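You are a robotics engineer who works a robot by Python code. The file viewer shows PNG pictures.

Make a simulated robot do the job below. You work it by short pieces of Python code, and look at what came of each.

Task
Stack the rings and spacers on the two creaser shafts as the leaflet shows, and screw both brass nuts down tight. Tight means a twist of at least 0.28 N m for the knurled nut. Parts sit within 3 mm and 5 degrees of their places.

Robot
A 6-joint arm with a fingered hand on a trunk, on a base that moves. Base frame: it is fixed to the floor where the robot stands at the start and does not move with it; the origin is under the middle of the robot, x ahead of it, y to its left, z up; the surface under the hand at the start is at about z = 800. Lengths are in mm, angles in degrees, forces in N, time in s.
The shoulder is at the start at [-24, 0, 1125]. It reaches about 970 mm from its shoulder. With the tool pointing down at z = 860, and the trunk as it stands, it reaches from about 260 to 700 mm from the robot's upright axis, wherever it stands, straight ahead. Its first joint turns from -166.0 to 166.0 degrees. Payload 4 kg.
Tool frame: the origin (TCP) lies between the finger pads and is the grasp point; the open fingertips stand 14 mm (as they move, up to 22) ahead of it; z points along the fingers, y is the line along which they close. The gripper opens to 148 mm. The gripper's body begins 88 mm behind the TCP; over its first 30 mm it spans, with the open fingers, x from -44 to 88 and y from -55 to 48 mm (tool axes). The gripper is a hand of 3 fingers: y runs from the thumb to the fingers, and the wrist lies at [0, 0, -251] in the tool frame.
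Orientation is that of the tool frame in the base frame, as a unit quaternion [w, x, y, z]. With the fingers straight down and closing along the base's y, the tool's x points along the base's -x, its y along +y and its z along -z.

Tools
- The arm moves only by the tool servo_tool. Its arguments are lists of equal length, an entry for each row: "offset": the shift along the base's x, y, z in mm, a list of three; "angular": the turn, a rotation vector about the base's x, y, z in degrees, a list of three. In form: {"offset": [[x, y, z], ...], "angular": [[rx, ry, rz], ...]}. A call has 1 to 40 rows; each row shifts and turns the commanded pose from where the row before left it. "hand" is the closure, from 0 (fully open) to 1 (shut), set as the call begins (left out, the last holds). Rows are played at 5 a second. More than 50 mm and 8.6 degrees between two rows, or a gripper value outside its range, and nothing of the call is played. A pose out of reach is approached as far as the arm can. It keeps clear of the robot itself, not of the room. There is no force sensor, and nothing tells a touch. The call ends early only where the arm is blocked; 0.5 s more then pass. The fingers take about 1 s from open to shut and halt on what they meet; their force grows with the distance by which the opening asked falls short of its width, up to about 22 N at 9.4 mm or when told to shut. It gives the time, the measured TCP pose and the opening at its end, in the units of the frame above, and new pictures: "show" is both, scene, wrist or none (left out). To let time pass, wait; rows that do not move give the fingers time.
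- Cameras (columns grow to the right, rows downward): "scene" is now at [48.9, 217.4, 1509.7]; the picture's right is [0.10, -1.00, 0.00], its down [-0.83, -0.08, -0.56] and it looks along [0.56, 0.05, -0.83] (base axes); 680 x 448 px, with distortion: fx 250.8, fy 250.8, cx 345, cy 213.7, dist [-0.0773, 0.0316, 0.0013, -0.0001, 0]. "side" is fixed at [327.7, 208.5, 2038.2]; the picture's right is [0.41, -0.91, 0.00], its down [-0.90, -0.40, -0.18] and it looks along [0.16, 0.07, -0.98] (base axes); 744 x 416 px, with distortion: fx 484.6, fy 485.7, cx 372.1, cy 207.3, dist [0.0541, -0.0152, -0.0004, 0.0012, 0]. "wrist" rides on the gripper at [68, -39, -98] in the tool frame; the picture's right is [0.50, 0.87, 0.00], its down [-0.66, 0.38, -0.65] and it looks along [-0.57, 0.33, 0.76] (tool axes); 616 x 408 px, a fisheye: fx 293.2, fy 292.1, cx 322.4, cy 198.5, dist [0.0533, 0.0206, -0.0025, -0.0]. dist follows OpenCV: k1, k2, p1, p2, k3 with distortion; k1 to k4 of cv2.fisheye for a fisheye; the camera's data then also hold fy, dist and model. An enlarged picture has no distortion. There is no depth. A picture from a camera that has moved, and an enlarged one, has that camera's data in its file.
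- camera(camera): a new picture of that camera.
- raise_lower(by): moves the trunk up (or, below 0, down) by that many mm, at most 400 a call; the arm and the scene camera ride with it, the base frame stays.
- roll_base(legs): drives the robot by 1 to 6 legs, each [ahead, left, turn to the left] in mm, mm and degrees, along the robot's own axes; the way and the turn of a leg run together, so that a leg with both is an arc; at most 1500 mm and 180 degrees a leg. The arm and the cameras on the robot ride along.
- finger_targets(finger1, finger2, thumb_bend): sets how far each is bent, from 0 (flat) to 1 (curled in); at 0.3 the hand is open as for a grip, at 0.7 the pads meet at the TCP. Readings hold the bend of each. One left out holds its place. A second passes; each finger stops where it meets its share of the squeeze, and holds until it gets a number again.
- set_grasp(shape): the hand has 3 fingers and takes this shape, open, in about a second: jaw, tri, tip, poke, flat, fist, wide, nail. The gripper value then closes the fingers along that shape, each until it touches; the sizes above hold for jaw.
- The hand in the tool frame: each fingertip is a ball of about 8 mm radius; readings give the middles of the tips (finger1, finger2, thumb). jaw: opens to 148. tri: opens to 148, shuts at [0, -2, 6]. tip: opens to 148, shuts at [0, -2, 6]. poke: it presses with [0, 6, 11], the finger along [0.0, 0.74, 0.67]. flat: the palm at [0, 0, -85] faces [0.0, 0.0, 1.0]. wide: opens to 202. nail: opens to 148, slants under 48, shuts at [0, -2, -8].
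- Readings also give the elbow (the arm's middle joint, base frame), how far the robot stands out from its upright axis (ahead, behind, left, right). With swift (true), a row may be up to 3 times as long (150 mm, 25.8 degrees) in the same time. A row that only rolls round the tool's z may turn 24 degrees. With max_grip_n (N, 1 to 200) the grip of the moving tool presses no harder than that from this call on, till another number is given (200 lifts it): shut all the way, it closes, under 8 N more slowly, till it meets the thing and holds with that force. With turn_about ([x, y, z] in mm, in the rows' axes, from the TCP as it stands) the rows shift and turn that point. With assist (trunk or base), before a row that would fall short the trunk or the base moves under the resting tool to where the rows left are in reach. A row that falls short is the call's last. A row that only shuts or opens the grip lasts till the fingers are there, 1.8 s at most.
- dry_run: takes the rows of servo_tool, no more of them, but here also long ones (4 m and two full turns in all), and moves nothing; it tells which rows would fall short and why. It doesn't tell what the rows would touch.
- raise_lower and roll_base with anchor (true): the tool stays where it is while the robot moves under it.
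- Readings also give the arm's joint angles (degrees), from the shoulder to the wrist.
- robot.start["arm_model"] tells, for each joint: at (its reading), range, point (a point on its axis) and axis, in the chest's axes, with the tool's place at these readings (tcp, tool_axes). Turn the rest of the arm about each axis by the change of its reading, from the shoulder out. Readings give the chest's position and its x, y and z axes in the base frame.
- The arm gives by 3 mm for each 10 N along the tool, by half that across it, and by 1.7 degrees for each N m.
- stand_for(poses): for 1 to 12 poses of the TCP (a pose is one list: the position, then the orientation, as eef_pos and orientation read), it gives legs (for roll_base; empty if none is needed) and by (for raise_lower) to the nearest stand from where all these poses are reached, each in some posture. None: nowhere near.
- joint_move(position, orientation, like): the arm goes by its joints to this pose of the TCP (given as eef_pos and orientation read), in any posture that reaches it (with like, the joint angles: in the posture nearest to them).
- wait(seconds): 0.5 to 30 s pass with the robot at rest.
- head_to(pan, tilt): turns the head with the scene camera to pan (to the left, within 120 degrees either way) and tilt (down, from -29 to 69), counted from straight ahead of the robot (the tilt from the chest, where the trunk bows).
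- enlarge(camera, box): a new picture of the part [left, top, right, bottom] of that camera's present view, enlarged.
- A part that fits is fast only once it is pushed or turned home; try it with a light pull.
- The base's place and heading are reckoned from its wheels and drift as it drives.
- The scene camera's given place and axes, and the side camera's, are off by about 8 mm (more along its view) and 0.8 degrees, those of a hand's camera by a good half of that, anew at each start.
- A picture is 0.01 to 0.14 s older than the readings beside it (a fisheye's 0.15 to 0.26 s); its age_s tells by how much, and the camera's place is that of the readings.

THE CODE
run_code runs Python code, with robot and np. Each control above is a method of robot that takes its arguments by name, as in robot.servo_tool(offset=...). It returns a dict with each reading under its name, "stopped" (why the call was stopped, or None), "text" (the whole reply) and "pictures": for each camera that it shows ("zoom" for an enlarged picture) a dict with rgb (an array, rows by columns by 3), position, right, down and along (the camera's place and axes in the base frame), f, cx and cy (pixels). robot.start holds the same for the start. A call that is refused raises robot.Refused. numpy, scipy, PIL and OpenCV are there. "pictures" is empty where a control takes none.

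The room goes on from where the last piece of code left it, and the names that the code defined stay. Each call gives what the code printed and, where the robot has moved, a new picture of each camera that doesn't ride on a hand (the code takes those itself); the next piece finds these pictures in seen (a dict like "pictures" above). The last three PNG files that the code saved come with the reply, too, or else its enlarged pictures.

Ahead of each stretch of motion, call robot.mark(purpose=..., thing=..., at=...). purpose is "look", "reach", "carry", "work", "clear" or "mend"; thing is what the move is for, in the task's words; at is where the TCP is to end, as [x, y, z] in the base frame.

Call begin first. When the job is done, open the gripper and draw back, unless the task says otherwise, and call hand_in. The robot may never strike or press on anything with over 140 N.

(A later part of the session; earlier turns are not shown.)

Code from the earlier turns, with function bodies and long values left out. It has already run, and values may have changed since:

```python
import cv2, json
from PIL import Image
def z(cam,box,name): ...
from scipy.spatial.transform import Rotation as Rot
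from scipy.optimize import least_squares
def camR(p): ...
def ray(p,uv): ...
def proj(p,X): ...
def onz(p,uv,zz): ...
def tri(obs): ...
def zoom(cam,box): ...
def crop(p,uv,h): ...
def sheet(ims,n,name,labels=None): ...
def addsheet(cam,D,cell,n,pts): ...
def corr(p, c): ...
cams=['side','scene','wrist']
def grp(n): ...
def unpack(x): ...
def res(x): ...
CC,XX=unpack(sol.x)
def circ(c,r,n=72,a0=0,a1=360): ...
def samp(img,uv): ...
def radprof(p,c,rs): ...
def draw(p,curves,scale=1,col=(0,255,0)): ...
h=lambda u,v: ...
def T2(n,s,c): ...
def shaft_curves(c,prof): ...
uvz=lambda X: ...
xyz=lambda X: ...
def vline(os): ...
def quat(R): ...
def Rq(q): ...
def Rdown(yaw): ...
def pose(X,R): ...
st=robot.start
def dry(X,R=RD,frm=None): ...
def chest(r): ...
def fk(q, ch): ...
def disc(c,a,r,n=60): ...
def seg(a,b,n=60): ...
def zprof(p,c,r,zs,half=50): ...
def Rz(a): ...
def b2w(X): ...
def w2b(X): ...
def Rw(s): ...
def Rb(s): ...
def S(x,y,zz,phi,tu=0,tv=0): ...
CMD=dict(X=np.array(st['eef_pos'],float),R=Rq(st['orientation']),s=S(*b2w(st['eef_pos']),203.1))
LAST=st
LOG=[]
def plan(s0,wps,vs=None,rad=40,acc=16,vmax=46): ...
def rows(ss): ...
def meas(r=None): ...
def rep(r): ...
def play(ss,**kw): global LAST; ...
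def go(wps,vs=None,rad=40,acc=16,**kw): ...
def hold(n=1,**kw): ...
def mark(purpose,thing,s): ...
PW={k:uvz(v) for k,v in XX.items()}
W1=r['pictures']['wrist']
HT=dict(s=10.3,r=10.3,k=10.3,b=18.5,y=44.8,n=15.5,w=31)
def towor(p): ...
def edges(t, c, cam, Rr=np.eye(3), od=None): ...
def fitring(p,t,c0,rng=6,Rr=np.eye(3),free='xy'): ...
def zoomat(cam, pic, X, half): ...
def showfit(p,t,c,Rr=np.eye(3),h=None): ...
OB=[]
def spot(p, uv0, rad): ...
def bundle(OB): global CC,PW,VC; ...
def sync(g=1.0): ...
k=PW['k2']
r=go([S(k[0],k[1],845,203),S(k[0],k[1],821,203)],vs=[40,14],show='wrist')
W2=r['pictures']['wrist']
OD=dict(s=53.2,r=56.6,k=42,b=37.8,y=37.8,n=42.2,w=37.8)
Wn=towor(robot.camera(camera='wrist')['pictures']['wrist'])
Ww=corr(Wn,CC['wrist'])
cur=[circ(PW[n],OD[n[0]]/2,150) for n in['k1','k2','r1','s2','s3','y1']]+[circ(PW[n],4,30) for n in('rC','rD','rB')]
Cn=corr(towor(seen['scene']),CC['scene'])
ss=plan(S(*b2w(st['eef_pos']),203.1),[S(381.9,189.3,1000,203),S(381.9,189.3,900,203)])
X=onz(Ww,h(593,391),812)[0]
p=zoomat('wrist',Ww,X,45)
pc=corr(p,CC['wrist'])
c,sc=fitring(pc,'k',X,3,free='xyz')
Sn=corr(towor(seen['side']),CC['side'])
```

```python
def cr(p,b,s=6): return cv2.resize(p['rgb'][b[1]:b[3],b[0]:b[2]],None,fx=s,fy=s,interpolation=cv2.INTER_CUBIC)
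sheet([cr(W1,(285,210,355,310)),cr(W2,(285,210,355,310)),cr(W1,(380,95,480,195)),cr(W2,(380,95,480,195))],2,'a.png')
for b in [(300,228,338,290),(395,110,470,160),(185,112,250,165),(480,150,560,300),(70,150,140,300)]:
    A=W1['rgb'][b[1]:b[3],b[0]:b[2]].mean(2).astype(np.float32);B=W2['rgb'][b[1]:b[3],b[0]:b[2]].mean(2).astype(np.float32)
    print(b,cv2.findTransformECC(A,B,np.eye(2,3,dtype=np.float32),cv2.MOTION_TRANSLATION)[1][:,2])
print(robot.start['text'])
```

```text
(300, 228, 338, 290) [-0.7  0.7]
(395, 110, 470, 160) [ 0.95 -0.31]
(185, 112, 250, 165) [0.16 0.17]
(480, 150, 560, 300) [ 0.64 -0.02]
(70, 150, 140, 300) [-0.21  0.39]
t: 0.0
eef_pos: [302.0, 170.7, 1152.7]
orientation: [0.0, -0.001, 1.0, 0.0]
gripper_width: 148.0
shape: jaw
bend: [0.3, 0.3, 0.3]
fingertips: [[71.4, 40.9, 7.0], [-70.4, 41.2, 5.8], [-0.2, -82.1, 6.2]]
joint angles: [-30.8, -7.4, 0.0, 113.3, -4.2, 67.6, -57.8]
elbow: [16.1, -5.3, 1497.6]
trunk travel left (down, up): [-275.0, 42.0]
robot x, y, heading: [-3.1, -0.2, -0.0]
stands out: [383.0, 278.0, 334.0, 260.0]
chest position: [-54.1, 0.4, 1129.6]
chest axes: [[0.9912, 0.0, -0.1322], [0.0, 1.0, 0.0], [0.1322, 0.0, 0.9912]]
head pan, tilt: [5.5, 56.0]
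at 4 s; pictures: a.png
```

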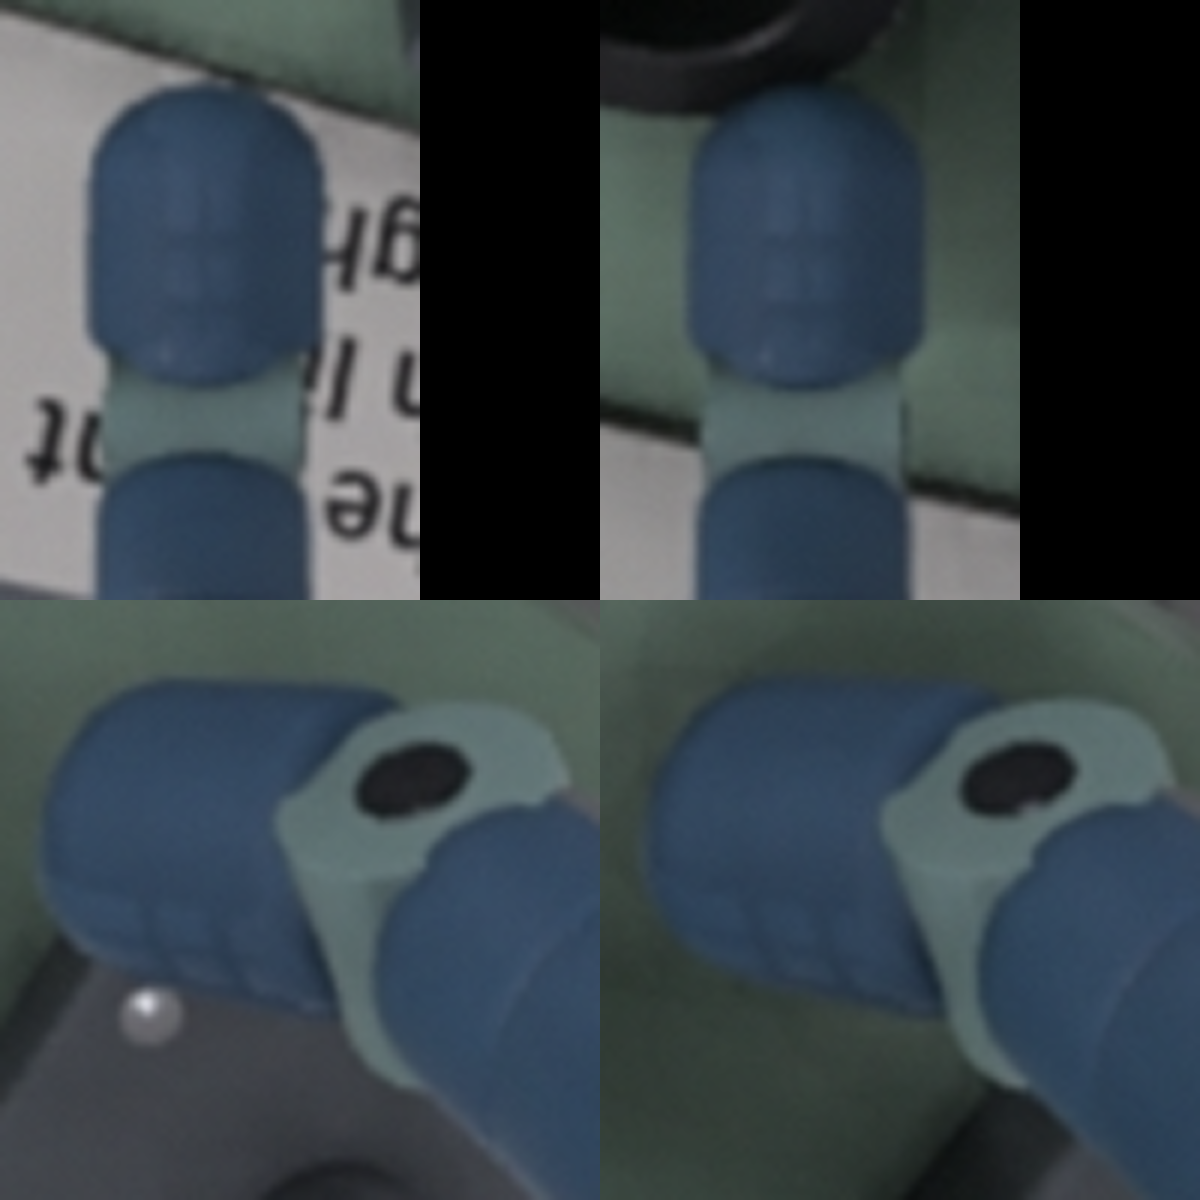

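```python
CMD['X']=np.array([359.1,236.2,821.7]);CMD['s']=S(*b2w(CMD['X']),203)
PW['k2']=c.copy();k=c
mark('mend','black spacer',S(k[0],k[1],817.5,203))
r=go([S(390,189,831,203),S(k[0],k[1],829,203),S(k[0],k[1],817.5,203)],vs=[12,12,7],rad=8,show='wrist')
print(r['fingertips'])
def look(t,X,rng=6,free='xyz',name='a.png',half=45,Rr=np.eye(3),pic=None):
    Wn=corr(towor(pic or robot.camera(camera='wrist')['pictures']['wrist']),CC['wrist'])
    pc=corr(zoomat('wrist',Wn,X,half),CC['wrist']);c,sc=fitring(pc,t,X,rng,Rr,free)
    sheet([cv2.resize(Wn['rgb'],(930,616),interpolation=cv2.INTER_CUBIC),showfit(pc,t,c,Rr)],2,name)
    im=np.array(Image.open(name))[:,:930+616];Image.fromarray(im).save(name)
    print('fit',t,c.round(1),'score',round(sc,2),'rel TCP',(c-meas()[:3]).round(1));return c,sc
c,sc=look('k',k)
```

```text
t 5.0 stop None | at [404.7 182.1 815.6 203.    0.1  -0.1] err [-1.5 -1.3 -1.9 -0.   0.1 -0.1] w 63.9 q [-29.4, 37.9, 0.0, 111.4, -9.0, 24.4, -52.6] chest [-54.0, 0.5, 1129.6]
[[34.2, 19.5, 6.1], [-33.9, 20.2, 6.3], [-0.4, -38.6, 6.2]]
fit k [410.4 187.1 811.9] score 0.3 rel TCP [ 5.7  5.  -3.7]
at 5 s; pictures: scene, side, a.png
```

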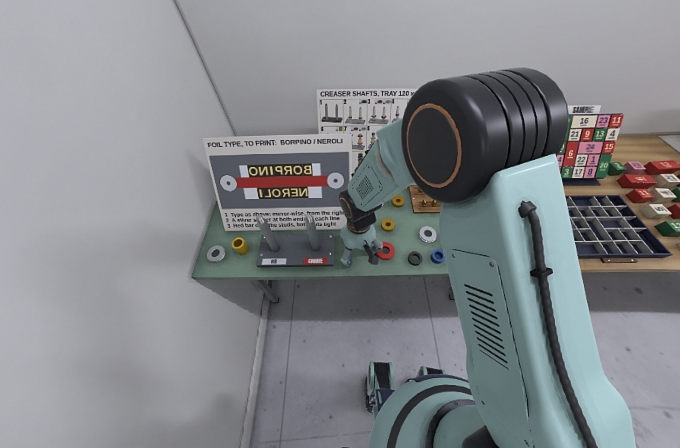

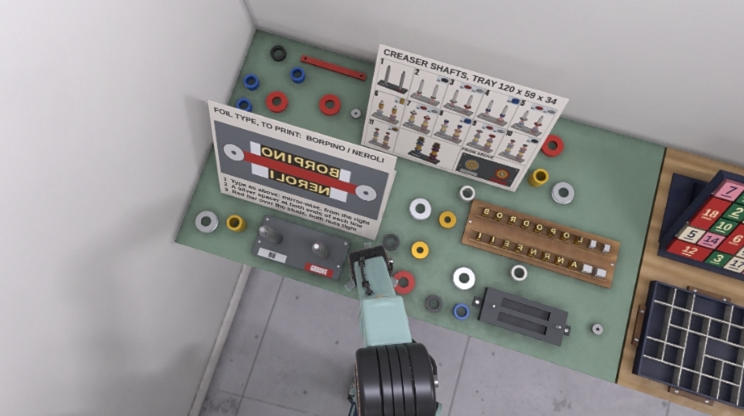

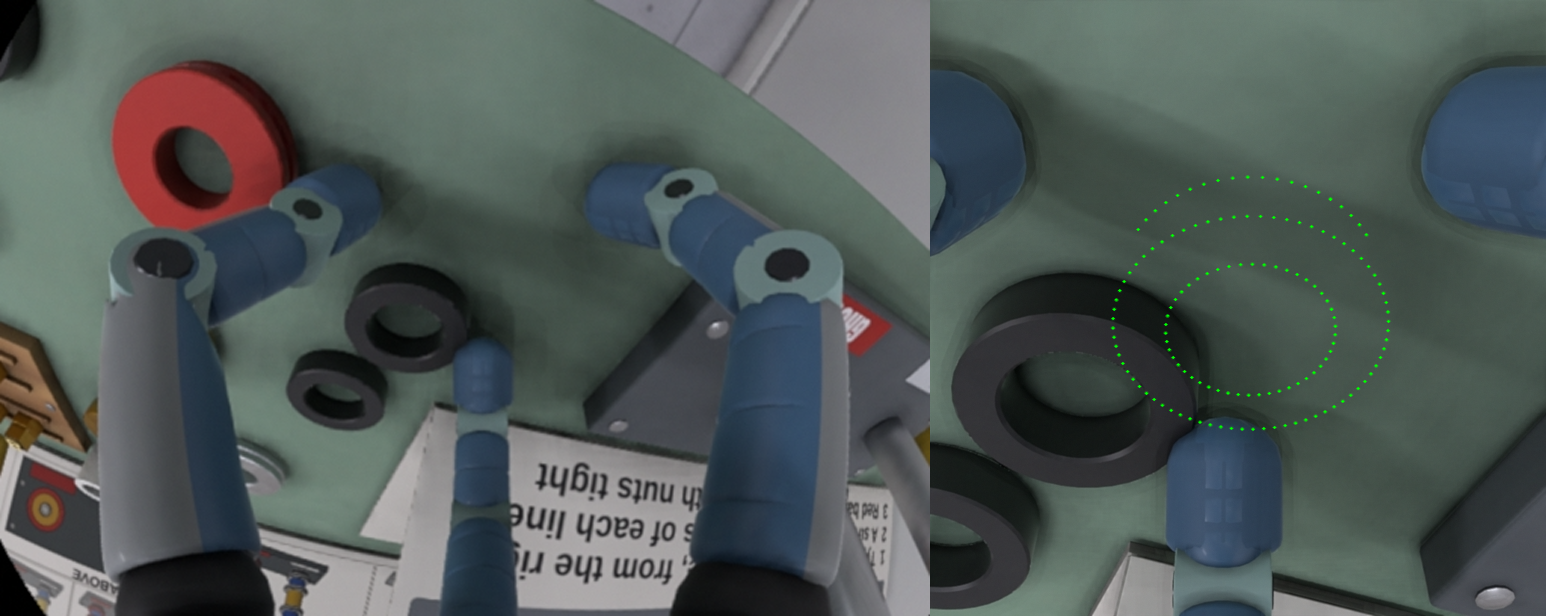

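```python
Wn=corr(towor(r['pictures']['wrist']),CC['wrist'])
X=onz(Wn,(407/1.51,322/1.51),812)[0]
c,sc=look('k',X,3)
m=meas();Rm=Rw(m)
for f in r['fingertips']:
    F=m[:3]+Rm@np.array(f);print(F,np.linalg.norm((F-c)[:2]))
z('wrist',[285,200,345,260],'b.png')
z('scene',[330,222,390,272],'c.png')
print(r['text'])
```

```text
fit k [440.9 167.5 807.6] score 1.63 rel TCP [ 36.2 -14.6  -8. ]
[373.13 205.67 809.61] 77.74753795821692
[440.81 198.07 809.27] 30.518854524565086
[400.4  143.79 809.32] 46.95394958257972
(616, 616, 3) {'position': array([313. , 191.4, 913.2]), 'right': array([-0.5 ,  0.87, -0.  ]), 'down': array([0.66, 0.38, 0.65]), 'along': array([ 0.56,  0.33, -0.76]), 'f': 2297.9, 'cx': 366.9, 'cy': 56.3, 'age_s': 0.228}
(449, 680, 3) {'position': array([  49. ,  217.5, 1509.6]), 'right': array([ 0.1, -1. ,  0. ]), 'down': array([-0.83, -0.08, -0.56]), 'along': array([ 0.56,  0.05, -0.83]), 'f': 2237.7, 'cx': 205.1, 'cy': -73.8, 'age_s': 0.033}
t: 5.0
eef_pos: [379.5, 230.1, 815.6]
orientation: [-0.001, 0.0, 1.0, 0.001]
gripper_width: 63.9
shape: jaw
bend: [0.53, 0.53, 0.53]
fingertips: [[34.2, 19.5, 6.1], [-33.9, 20.2, 6.3], [-0.4, -38.6, 6.2]]
joint angles: [-29.4, 37.9, 0.0, 111.4, -9.0, 24.4, -52.6]
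elbow: [235.4, 128.1, 1365.8]
joints allow a turn about the tool's z of: [220.0, -120.0]
trunk travel left (down, up): [-275.0, 42.0]
robot x, y, heading: [-3.1, -0.2, -0.0]
stands out: [449.0, 278.0, 334.0, 260.0]
chest position: [-54.0, 0.5, 1129.6]
chest axes: [[0.9912, 0.0, -0.1323], [0.0, 1.0, -0.0001], [0.1323, 0.0001, 0.9912]]
head pan, tilt: [5.5, 56.0]
at 5 s; pictures: a.png, b.png, c.png
```

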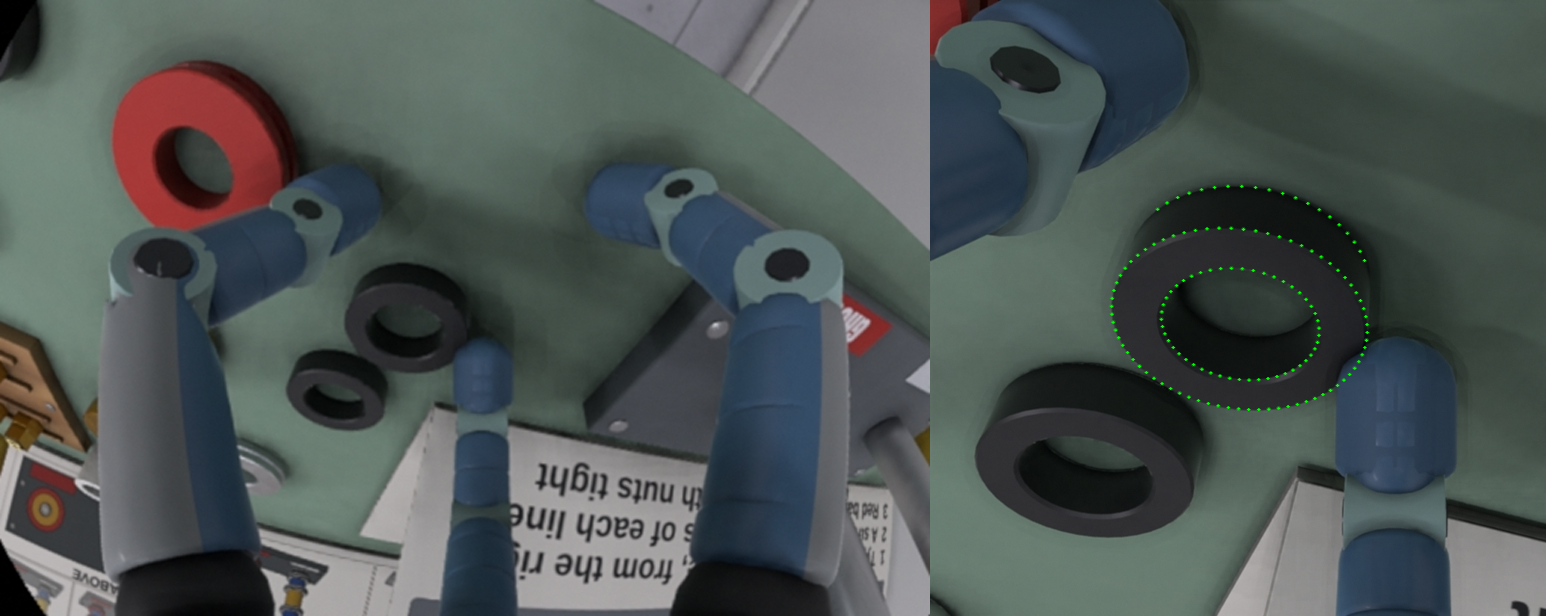

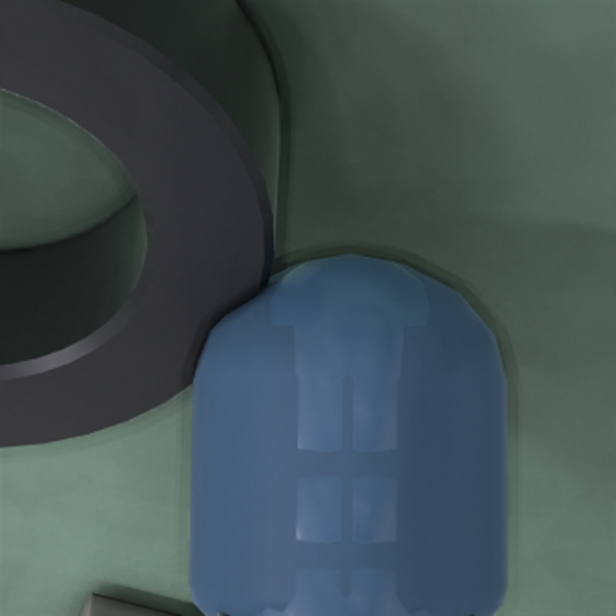

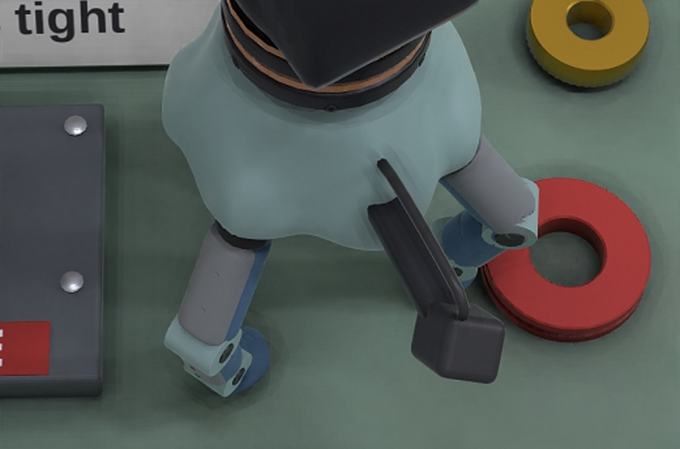

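```python
pc=corr(zoomat('wrist',Wn,X,45),CC['wrist']);c,sc=fitring(pc,'k',X,3);print(c,sc)
PW['k2']=c.copy();k=c
mark('mend','black spacer',S(k[0],k[1],817,240))
r=go([S(403,186,838,203),S(k[0],k[1],838,240)],vs=[12,40],rad=8,show='wrist')
print(r['fingertips'])
c,sc=look('k',k,8,free='xy')
```

```text
[437.34 167.2  812.  ] 1.1327190890801193
t 7.1 stop None | at [435.1 168.1 836.7 239.7   0.3  -0.2] err [-2.2  0.9 -1.3 -0.3  0.3 -0.2] w 63.9 q [-26.5, 36.8, 0.0, 106.9, -6.2, 29.7, -94.9] chest [-54.0, 0.4, 1129.6]
[[34.2, 19.5, 6.1], [-33.9, 20.2, 6.3], [-0.4, -38.6, 6.2]]
fit k [444.5 165.6 812. ] score 1.22 rel TCP [  9.4  -2.5 -24.7]
at 7 s; pictures: scene, side, a.png
```

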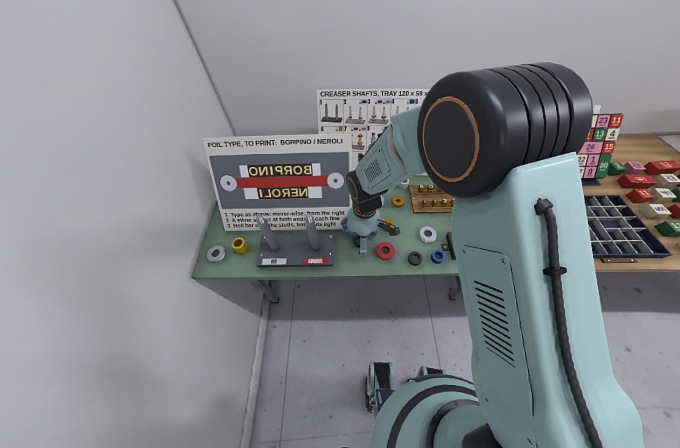

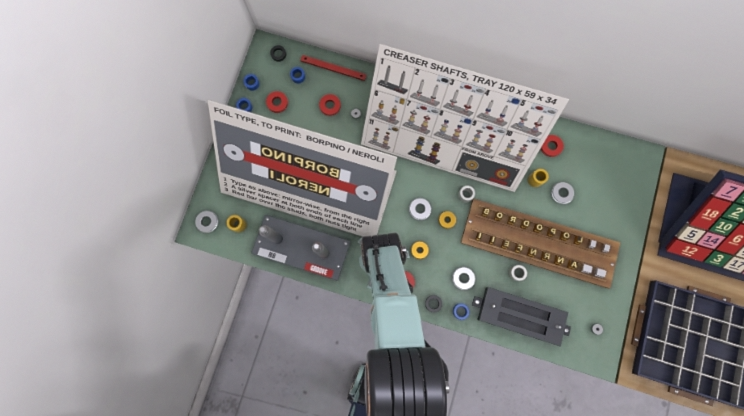

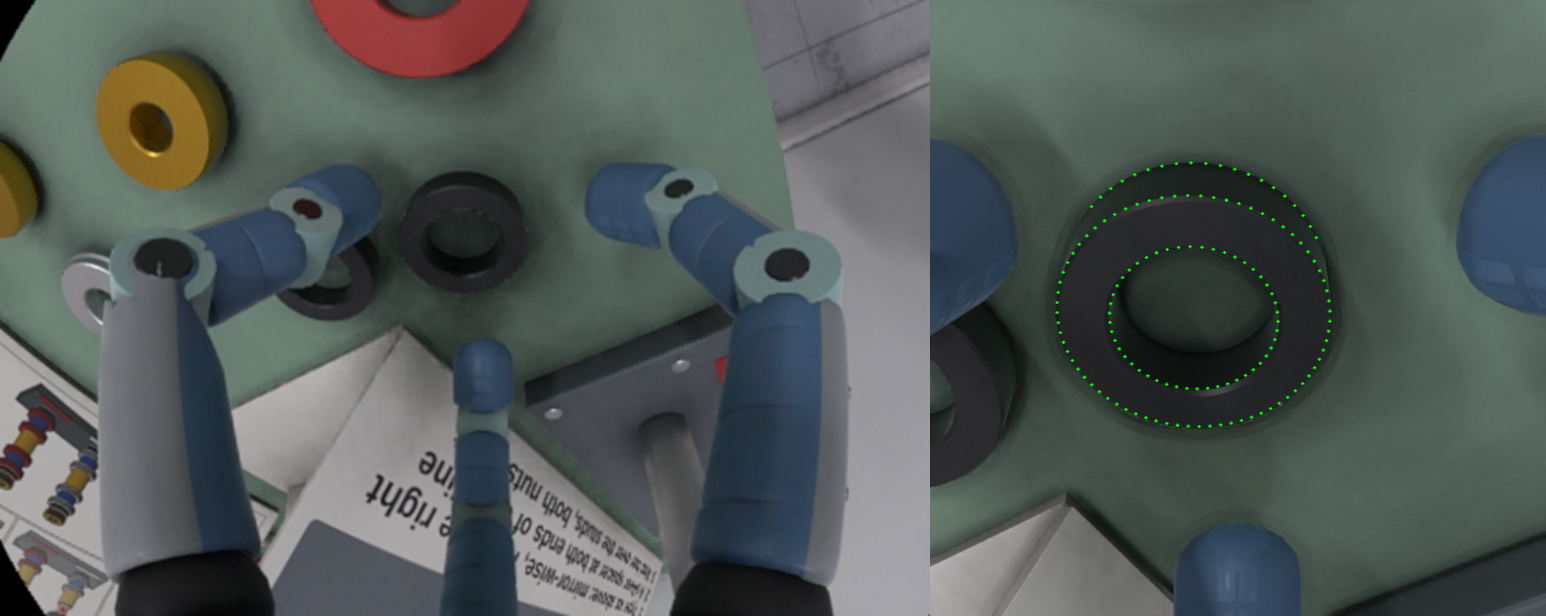

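```python
Wn=corr(towor(r['pictures']['wrist']),CC['wrist'])
cur=[circ(PW[n],OD[n[0]]/2,150) for n in['k1','k2','r1','s2','n1','n2']]+[circ(PW[n],4,30) for n in('rC','rD','rB')]
Image.fromarray(draw(Wn,cur,2)).save('a.png')
Cn=corr(towor(seen['scene']),CC['scene'])
p=corr(zoomat('scene',Cn,PW['k2'],120),CC['scene']);Image.fromarray(draw(p,cur,2)).save('b.png')
```

```text
at 7 s; pictures: a.png, b.png
```

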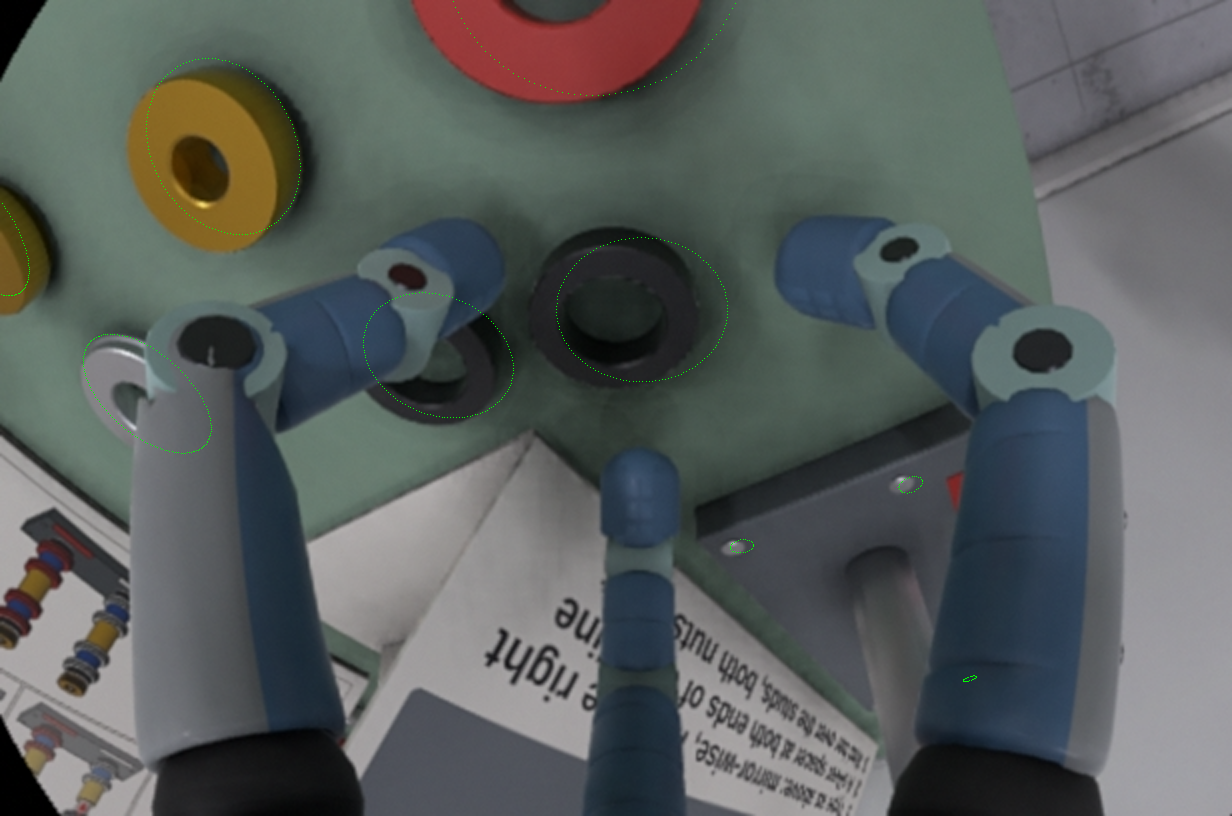

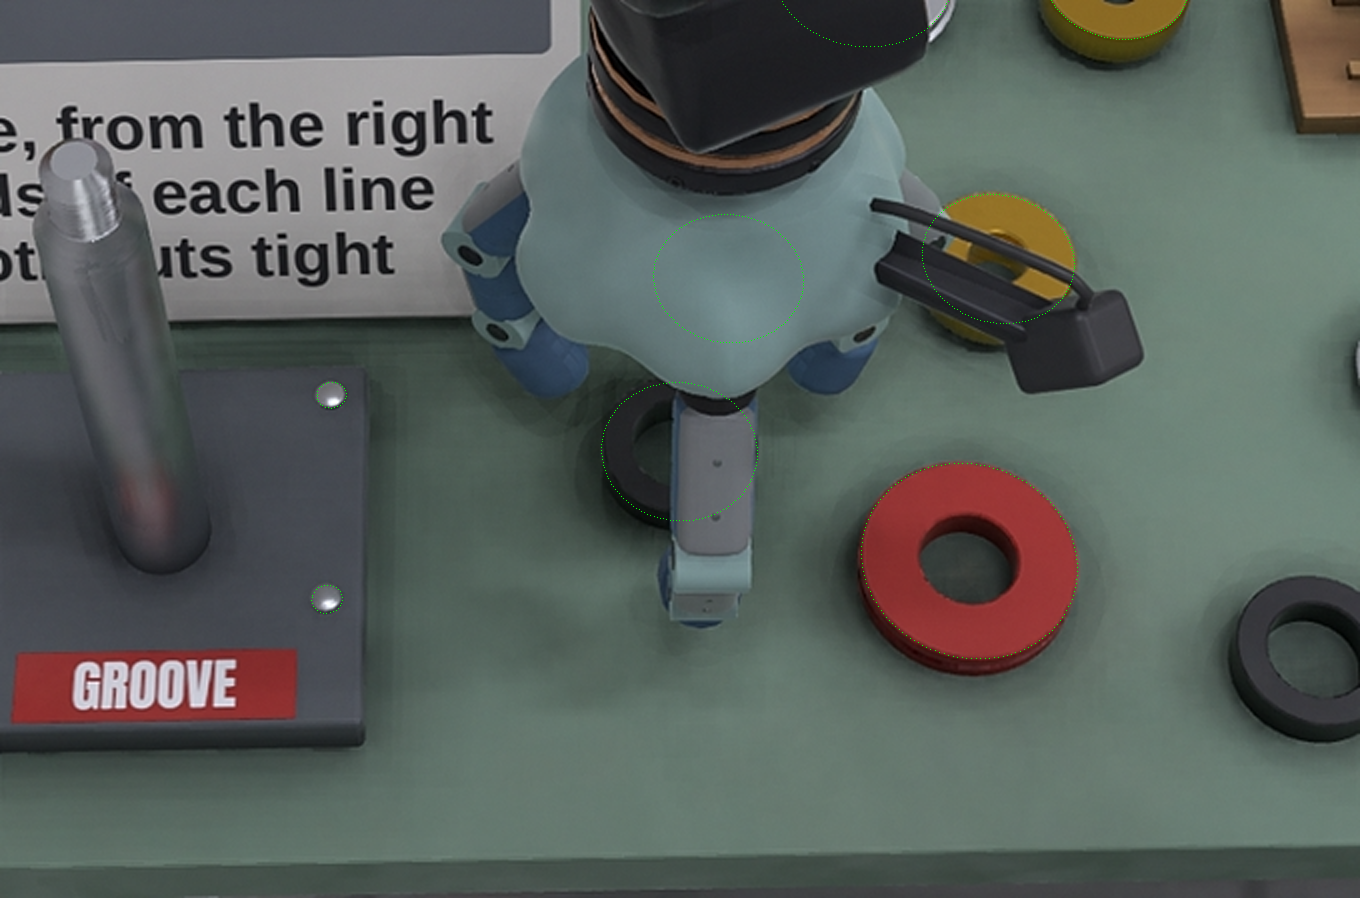

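```python
rr=robot.camera(camera='wrist');print(rr['text'])
Wn=corr(towor(rr['pictures']['wrist']),CC['wrist'])
Image.fromarray(draw(Wn,cur,2)).save('a.png')
```

```text
taken
at 7 s; pictures: a.png
```

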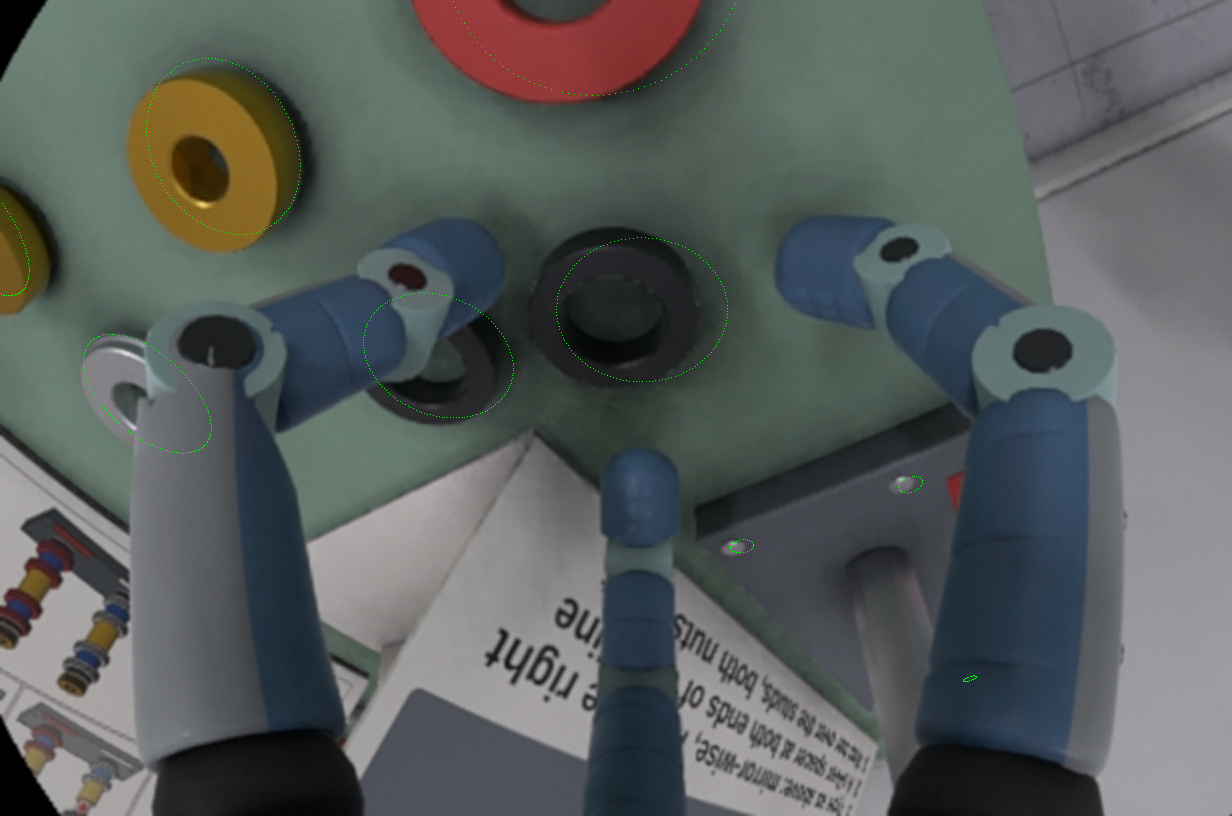

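```python
r=robot.wait(seconds=0.5);LAST=r;rep(r)
W3=robot.camera(camera='wrist')['pictures']['wrist']
Wn=corr(towor(W3),CC['wrist'])
Image.fromarray(draw(Wn,cur,2)).save('b.png')
c,sc=look('k',k,8,free='xy')
```

```text
t 7.6 stop None | at [434.9 168.1 836.6 239.6   0.2  -0.2] err [-2.4  0.9 -1.4 -0.4  0.2 -0.2] w 63.9 q [-26.5, 36.8, 0.0, 106.9, -6.3, 29.7, -94.8] chest [-54.0, 0.4, 1129.6]
fit k [442.2 165.8 812. ] score 1.33 rel TCP [  7.3  -2.3 -24.6]
at 8 s; pictures: scene, side, b.png, a.png
```

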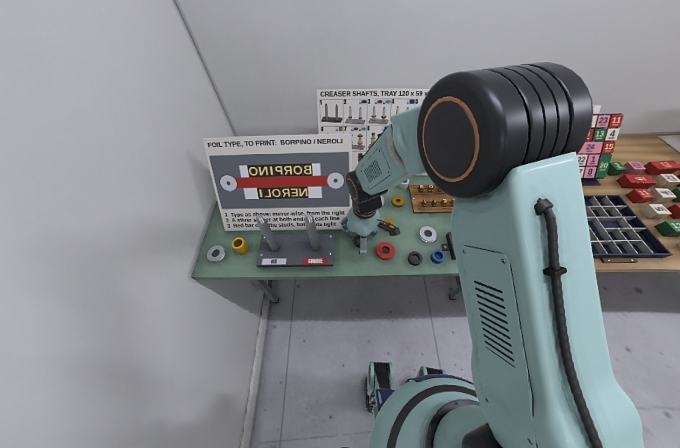

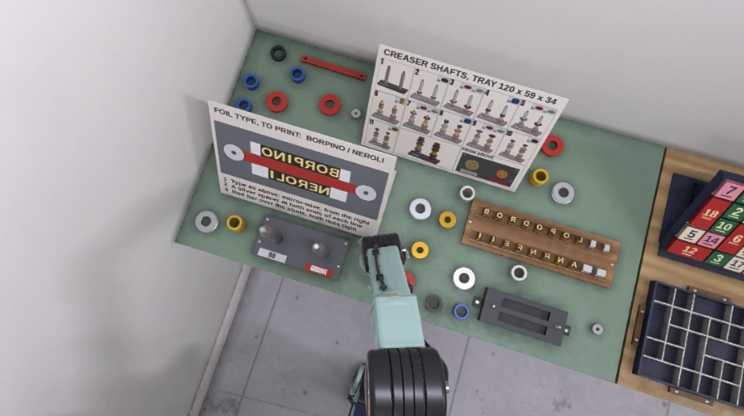

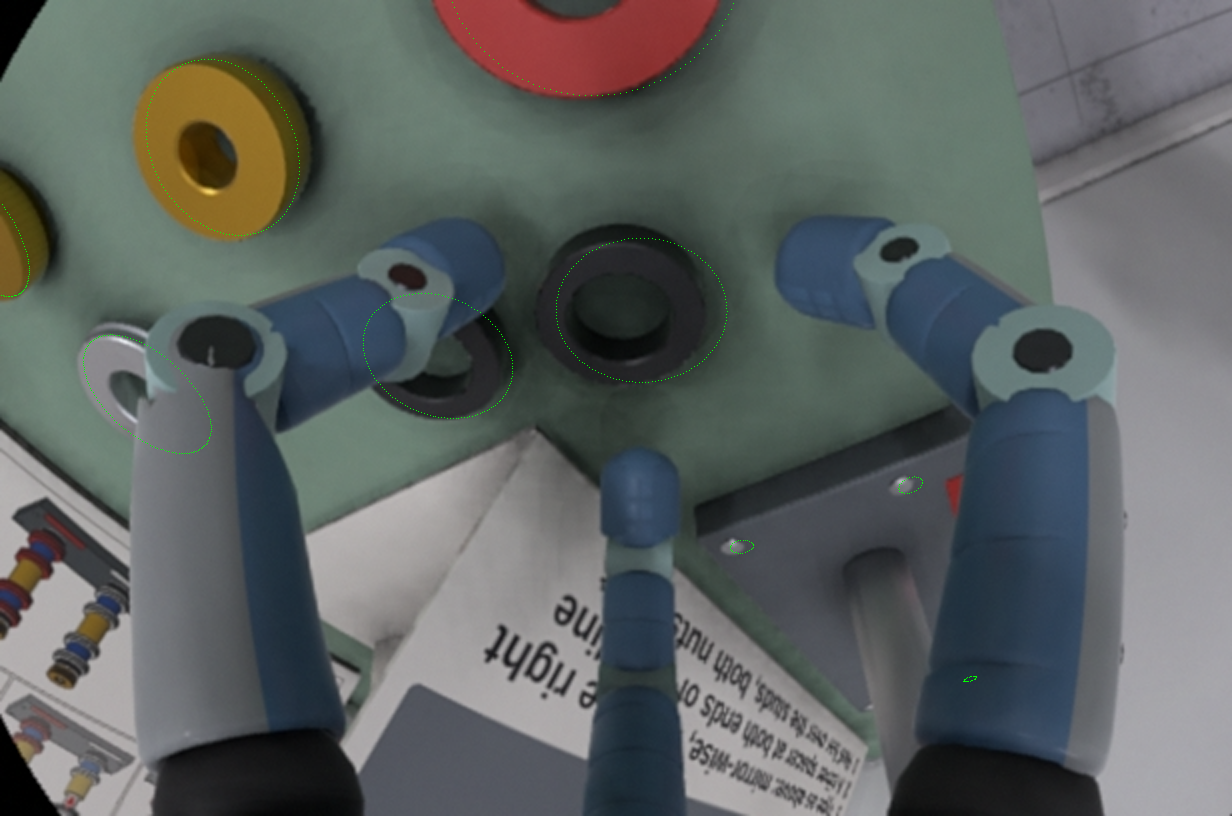

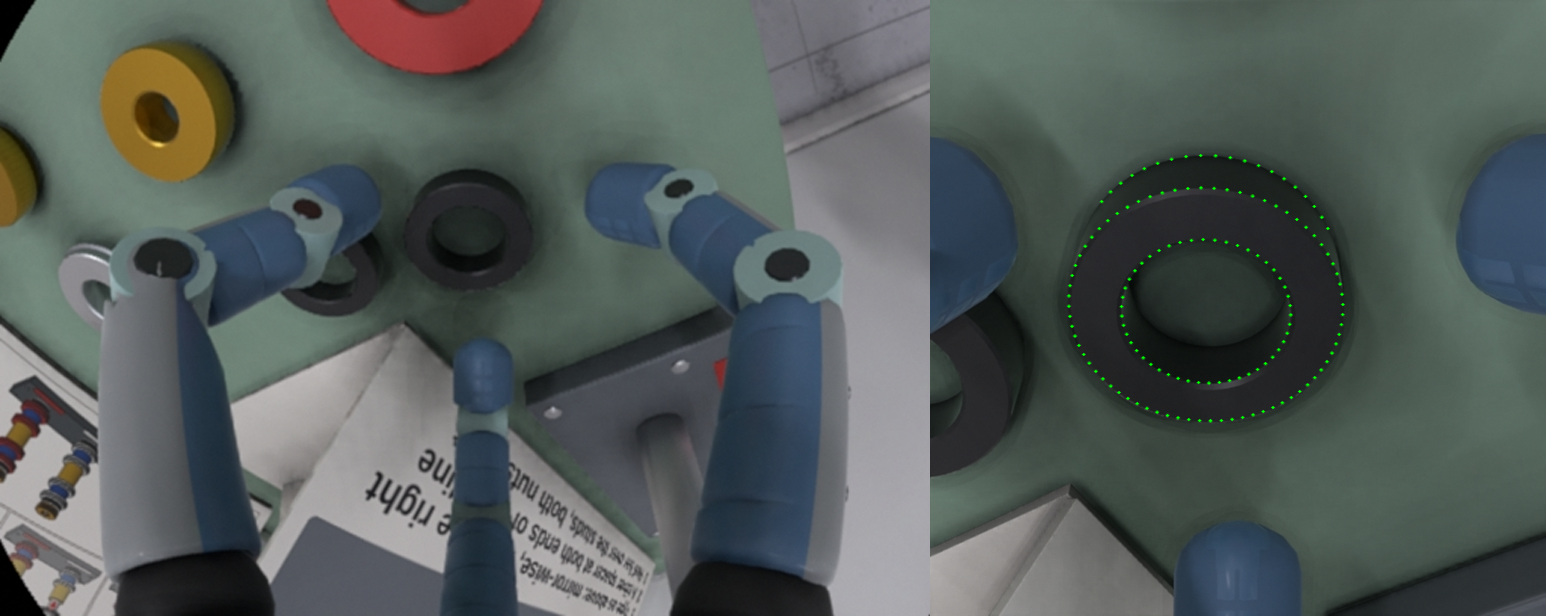

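```python
LOOSE={1}
def addview(vid,parts,spots,name='a.png',rng=7):
    Wn=corr(towor(robot.camera(camera='wrist')['pictures']['wrist']),CC['wrist']);ims=[]
    for n in parts:
        p=zoomat('wrist',Wn,PW[n]-[0,0,4],42);pc=corr(p,CC['wrist']);c,sc=fitring(pc,n[0],PW[n],rng);print(n,(c-PW[n]).round(1),round(sc,2))
        OB.append(('wrist',p,n,proj(pc,c)[0],vid));ims.append(cv2.resize(showfit(pc,n[0],c),(400,400)))
    for n,uv in spots.items():
        X=PW[n] if uv is None else onz(Wn,h(*uv),PW[n][2])[0];p=zoomat('wrist',Wn,X,20);pc=corr(p,CC['wrist']);c=spot(p,proj(pc,X)[0],70)
        OB.append(('wrist',p,n,c,vid));im=p['rgb'].copy();cv2.circle(im,tuple(int(v) for v in c),3,(255,0,0),-1);ims.append(cv2.resize(im,(400,400)))
    sheet(ims,3,name)
addview(3,['n2','k1','s2'],dict(rC=(737,547),rD=(904,486)))
import inspect
def bundle(OB):
    global CC,PW,VC
    names=sorted({o[2] for o in OB});groups=sorted({grp(n) for n in names});views=sorted({o[4] for o in OB if o[0]=='wrist'})
    ng,nv=len(groups),len(views)
    rays=[(o[0],o[2],o[4],np.array(o[1]['position']),camR(o[1]),camR(o[1])@ray(o[1],o[3])[0]) for o in OB]
    def unp(x):
        cc={c:x[6*i:6*i+6] for i,c in enumerate(cams)};zz=dict(zip(groups,x[18:18+ng]));o=18+ng
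        vc={v:x[o+6*i:o+6*i+6] for i,v in enumerate(views)};o+=6*nv
        return cc,vc,{n:np.r_[x[o+2*i:o+2*i+2],zz[grp(n)]] for i,n in enumerate(names)}
    def res(x):
        cc,vc,X=unp(x);r=[];Rc={}
        for cam,n,v,pos,R,d in rays:
            c=cc[cam]+(vc[v] if cam=='wrist' else 0)
            if (cam,v) not in Rc: Rc[cam,v]=Rot.from_rotvec(np.radians(c[3:])).as_matrix()
            Y=R@(X[n]-pos)-c[:3];e=np.cross(Rc[cam,v]@d,Y);r.append(e/(0.25+np.linalg.norm(Y)*0.0002))
        for c in cams: r.append(cc[c]/(np.array([5,5,8,.5,.5,.5])*(0.55 if c=='wrist' else 1)))
        for v in views: r.append(vc[v]/(np.array([.6,.6,.6,.15,.15,.15])*(3 if v in LOOSE else 1)))
        return np.concatenate(r)
    x0=np.r_[np.concatenate([CC[c] for c in cams]),[np.mean([PW[n][2] for n in names if grp(n)==g]) for g in groups],np.zeros(6*nv),np.concatenate([PW[n][:2] for n in names])]
    sol=least_squares(res,x0,loss='soft_l1',f_scale=2);CC,VC,X=unp(sol.x)
    for n in X:
        if n not in MOVED: PW[n]=X[n]
    cov=np.linalg.inv(sol.jac.T@sol.jac);sd=np.sqrt(np.diag(cov))
    print('rms',np.sqrt(np.mean(sol.fun**2)),CC['wrist'],'sd',sd[12:18],{g:round(float(v),1) for g,v in zip(groups,sol.x[18:18+ng])},'sdz',sd[18:18+ng].max());print({k:v.round(2) for k,v in VC.items()})
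MOVED={'k2'}
bundle(OB)
for n in['k1','r1','RIB','GRV']: print(n,PW[n])
c,sc=look('k',np.r_[k[:2],PW['k1'][2]],8,free='xy',name='b.png')
```

```text
n2 [ 3.6 -1.3  0. ] 1.64
k1 [ 3.3 -0.7  0. ] 0.98
s2 [ 3.4 -1.1  0. ] 0.87
rms 0.44146732754980983 [ 1.35  0.77  4.66  0.08 -0.29 -0.05] sd [1.66 2.18 2.95 0.15 0.19 0.19] {'L': 817.7, 'R': 817.9, 'T': 993.0, 'b': 819.9, 'k': 812.1, 'n': 817.3, 'r': 812.3, 's': 812.0, 'w': 833.2, 'y': 846.7} sdz 3.7392001408679647
{0: array([ 0.1 , -0.12,  0.13,  0.01, -0.1 , -0.03]), 1: array([-1.62,  1.75, -0.29,  0.22,  0.19, -0.06]), 3: array([ 0.13, -0.02, -0.02, -0.01,  0.  ,  0.02])}
k1 [494.29 152.26 812.14]
r1 [406.39  93.85 812.29]
RIB [416.13 431.22 992.99]
GRV [416.34 306.28 992.99]
fit k [442.4 167.9 812.1] score 1.35 rel TCP [  7.4  -0.2 -24.5]
at 8 s; pictures: a.png, b.png
```

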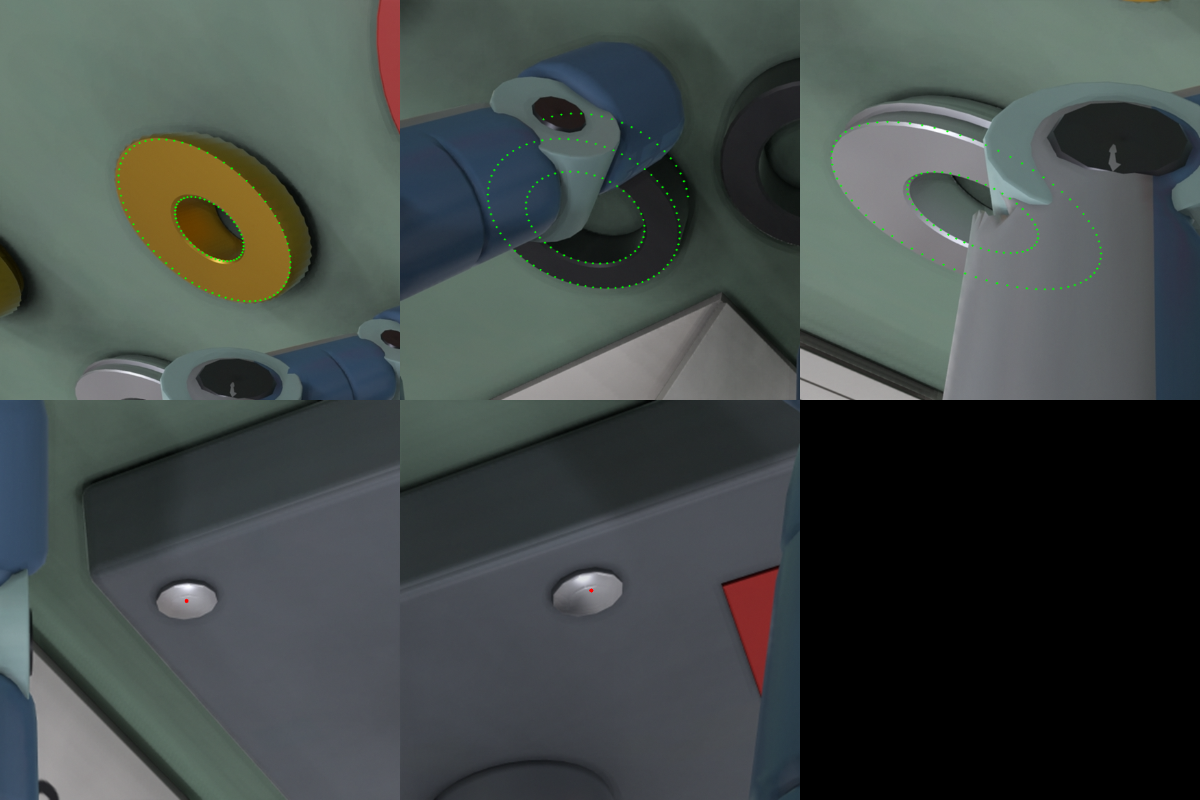

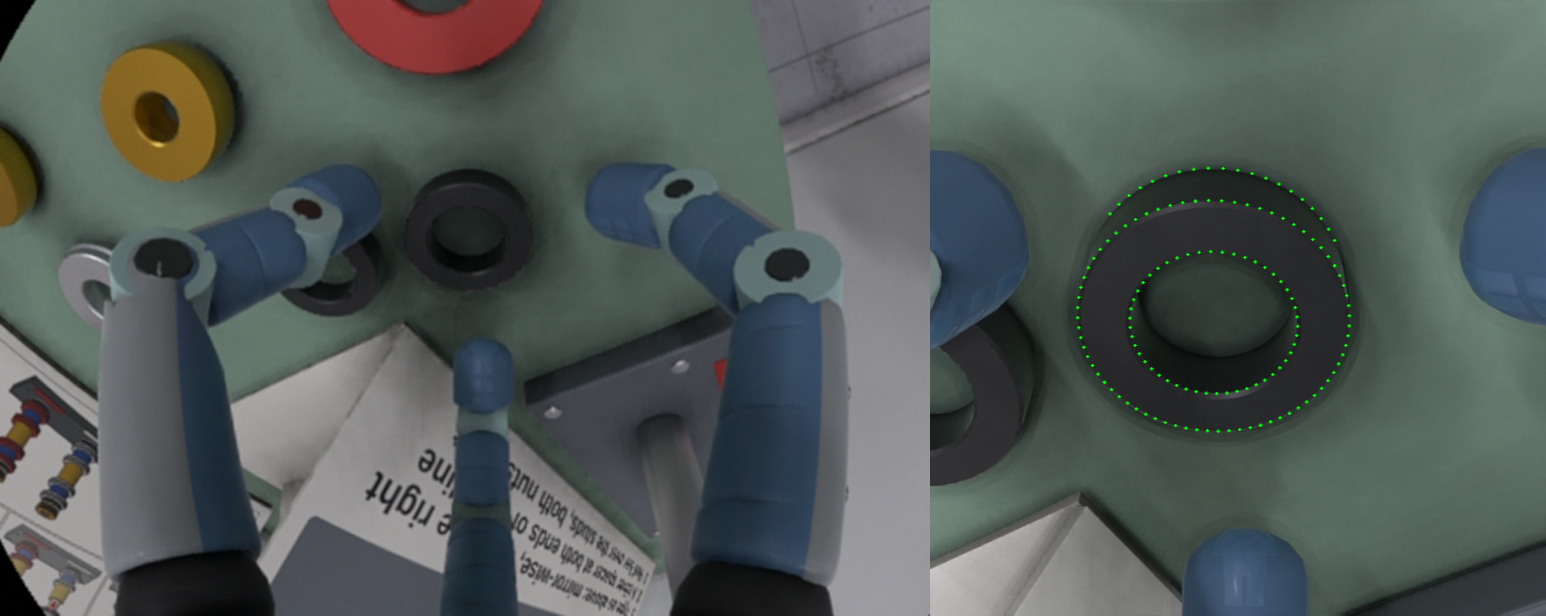

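```python
def go(wps,vs=None,rad=40,acc=16,still=0,**kw):
    ss=list(plan(CMD['s'],wps,vs,rad,acc));return play(ss+[ss[-1]]*still,**kw)
k=c.copy();PW['k2']=k
mark('reach','black spacer',S(k[0],k[1],817,240))
r=go([S(443.5,167.5,830,240),S(443.5,167.5,818,240)],vs=[10,7],rad=5,still=1)
print(r['fingertips'])
c,sc=look('k',k,8,free='xy')
```

```text
t 8.7 stop None | at [442.1 167.1 817.  239.6   0.2  -0.2] err [-1.4 -0.4 -1.  -0.4  0.2 -0.2] w 63.9 q [-26.1, 39.8, 0.0, 105.4, -6.5, 28.3, -95.0] chest [-54.1, 0.3, 1129.6]
[[34.2, 19.5, 6.1], [-33.9, 20.2, 6.3], [-0.4, -38.6, 6.2]]
fit k [442.  168.2 812.1] score 1.4 rel TCP [-0.   1.1 -4.9]
at 9 s; pictures: scene, side, a.png
```

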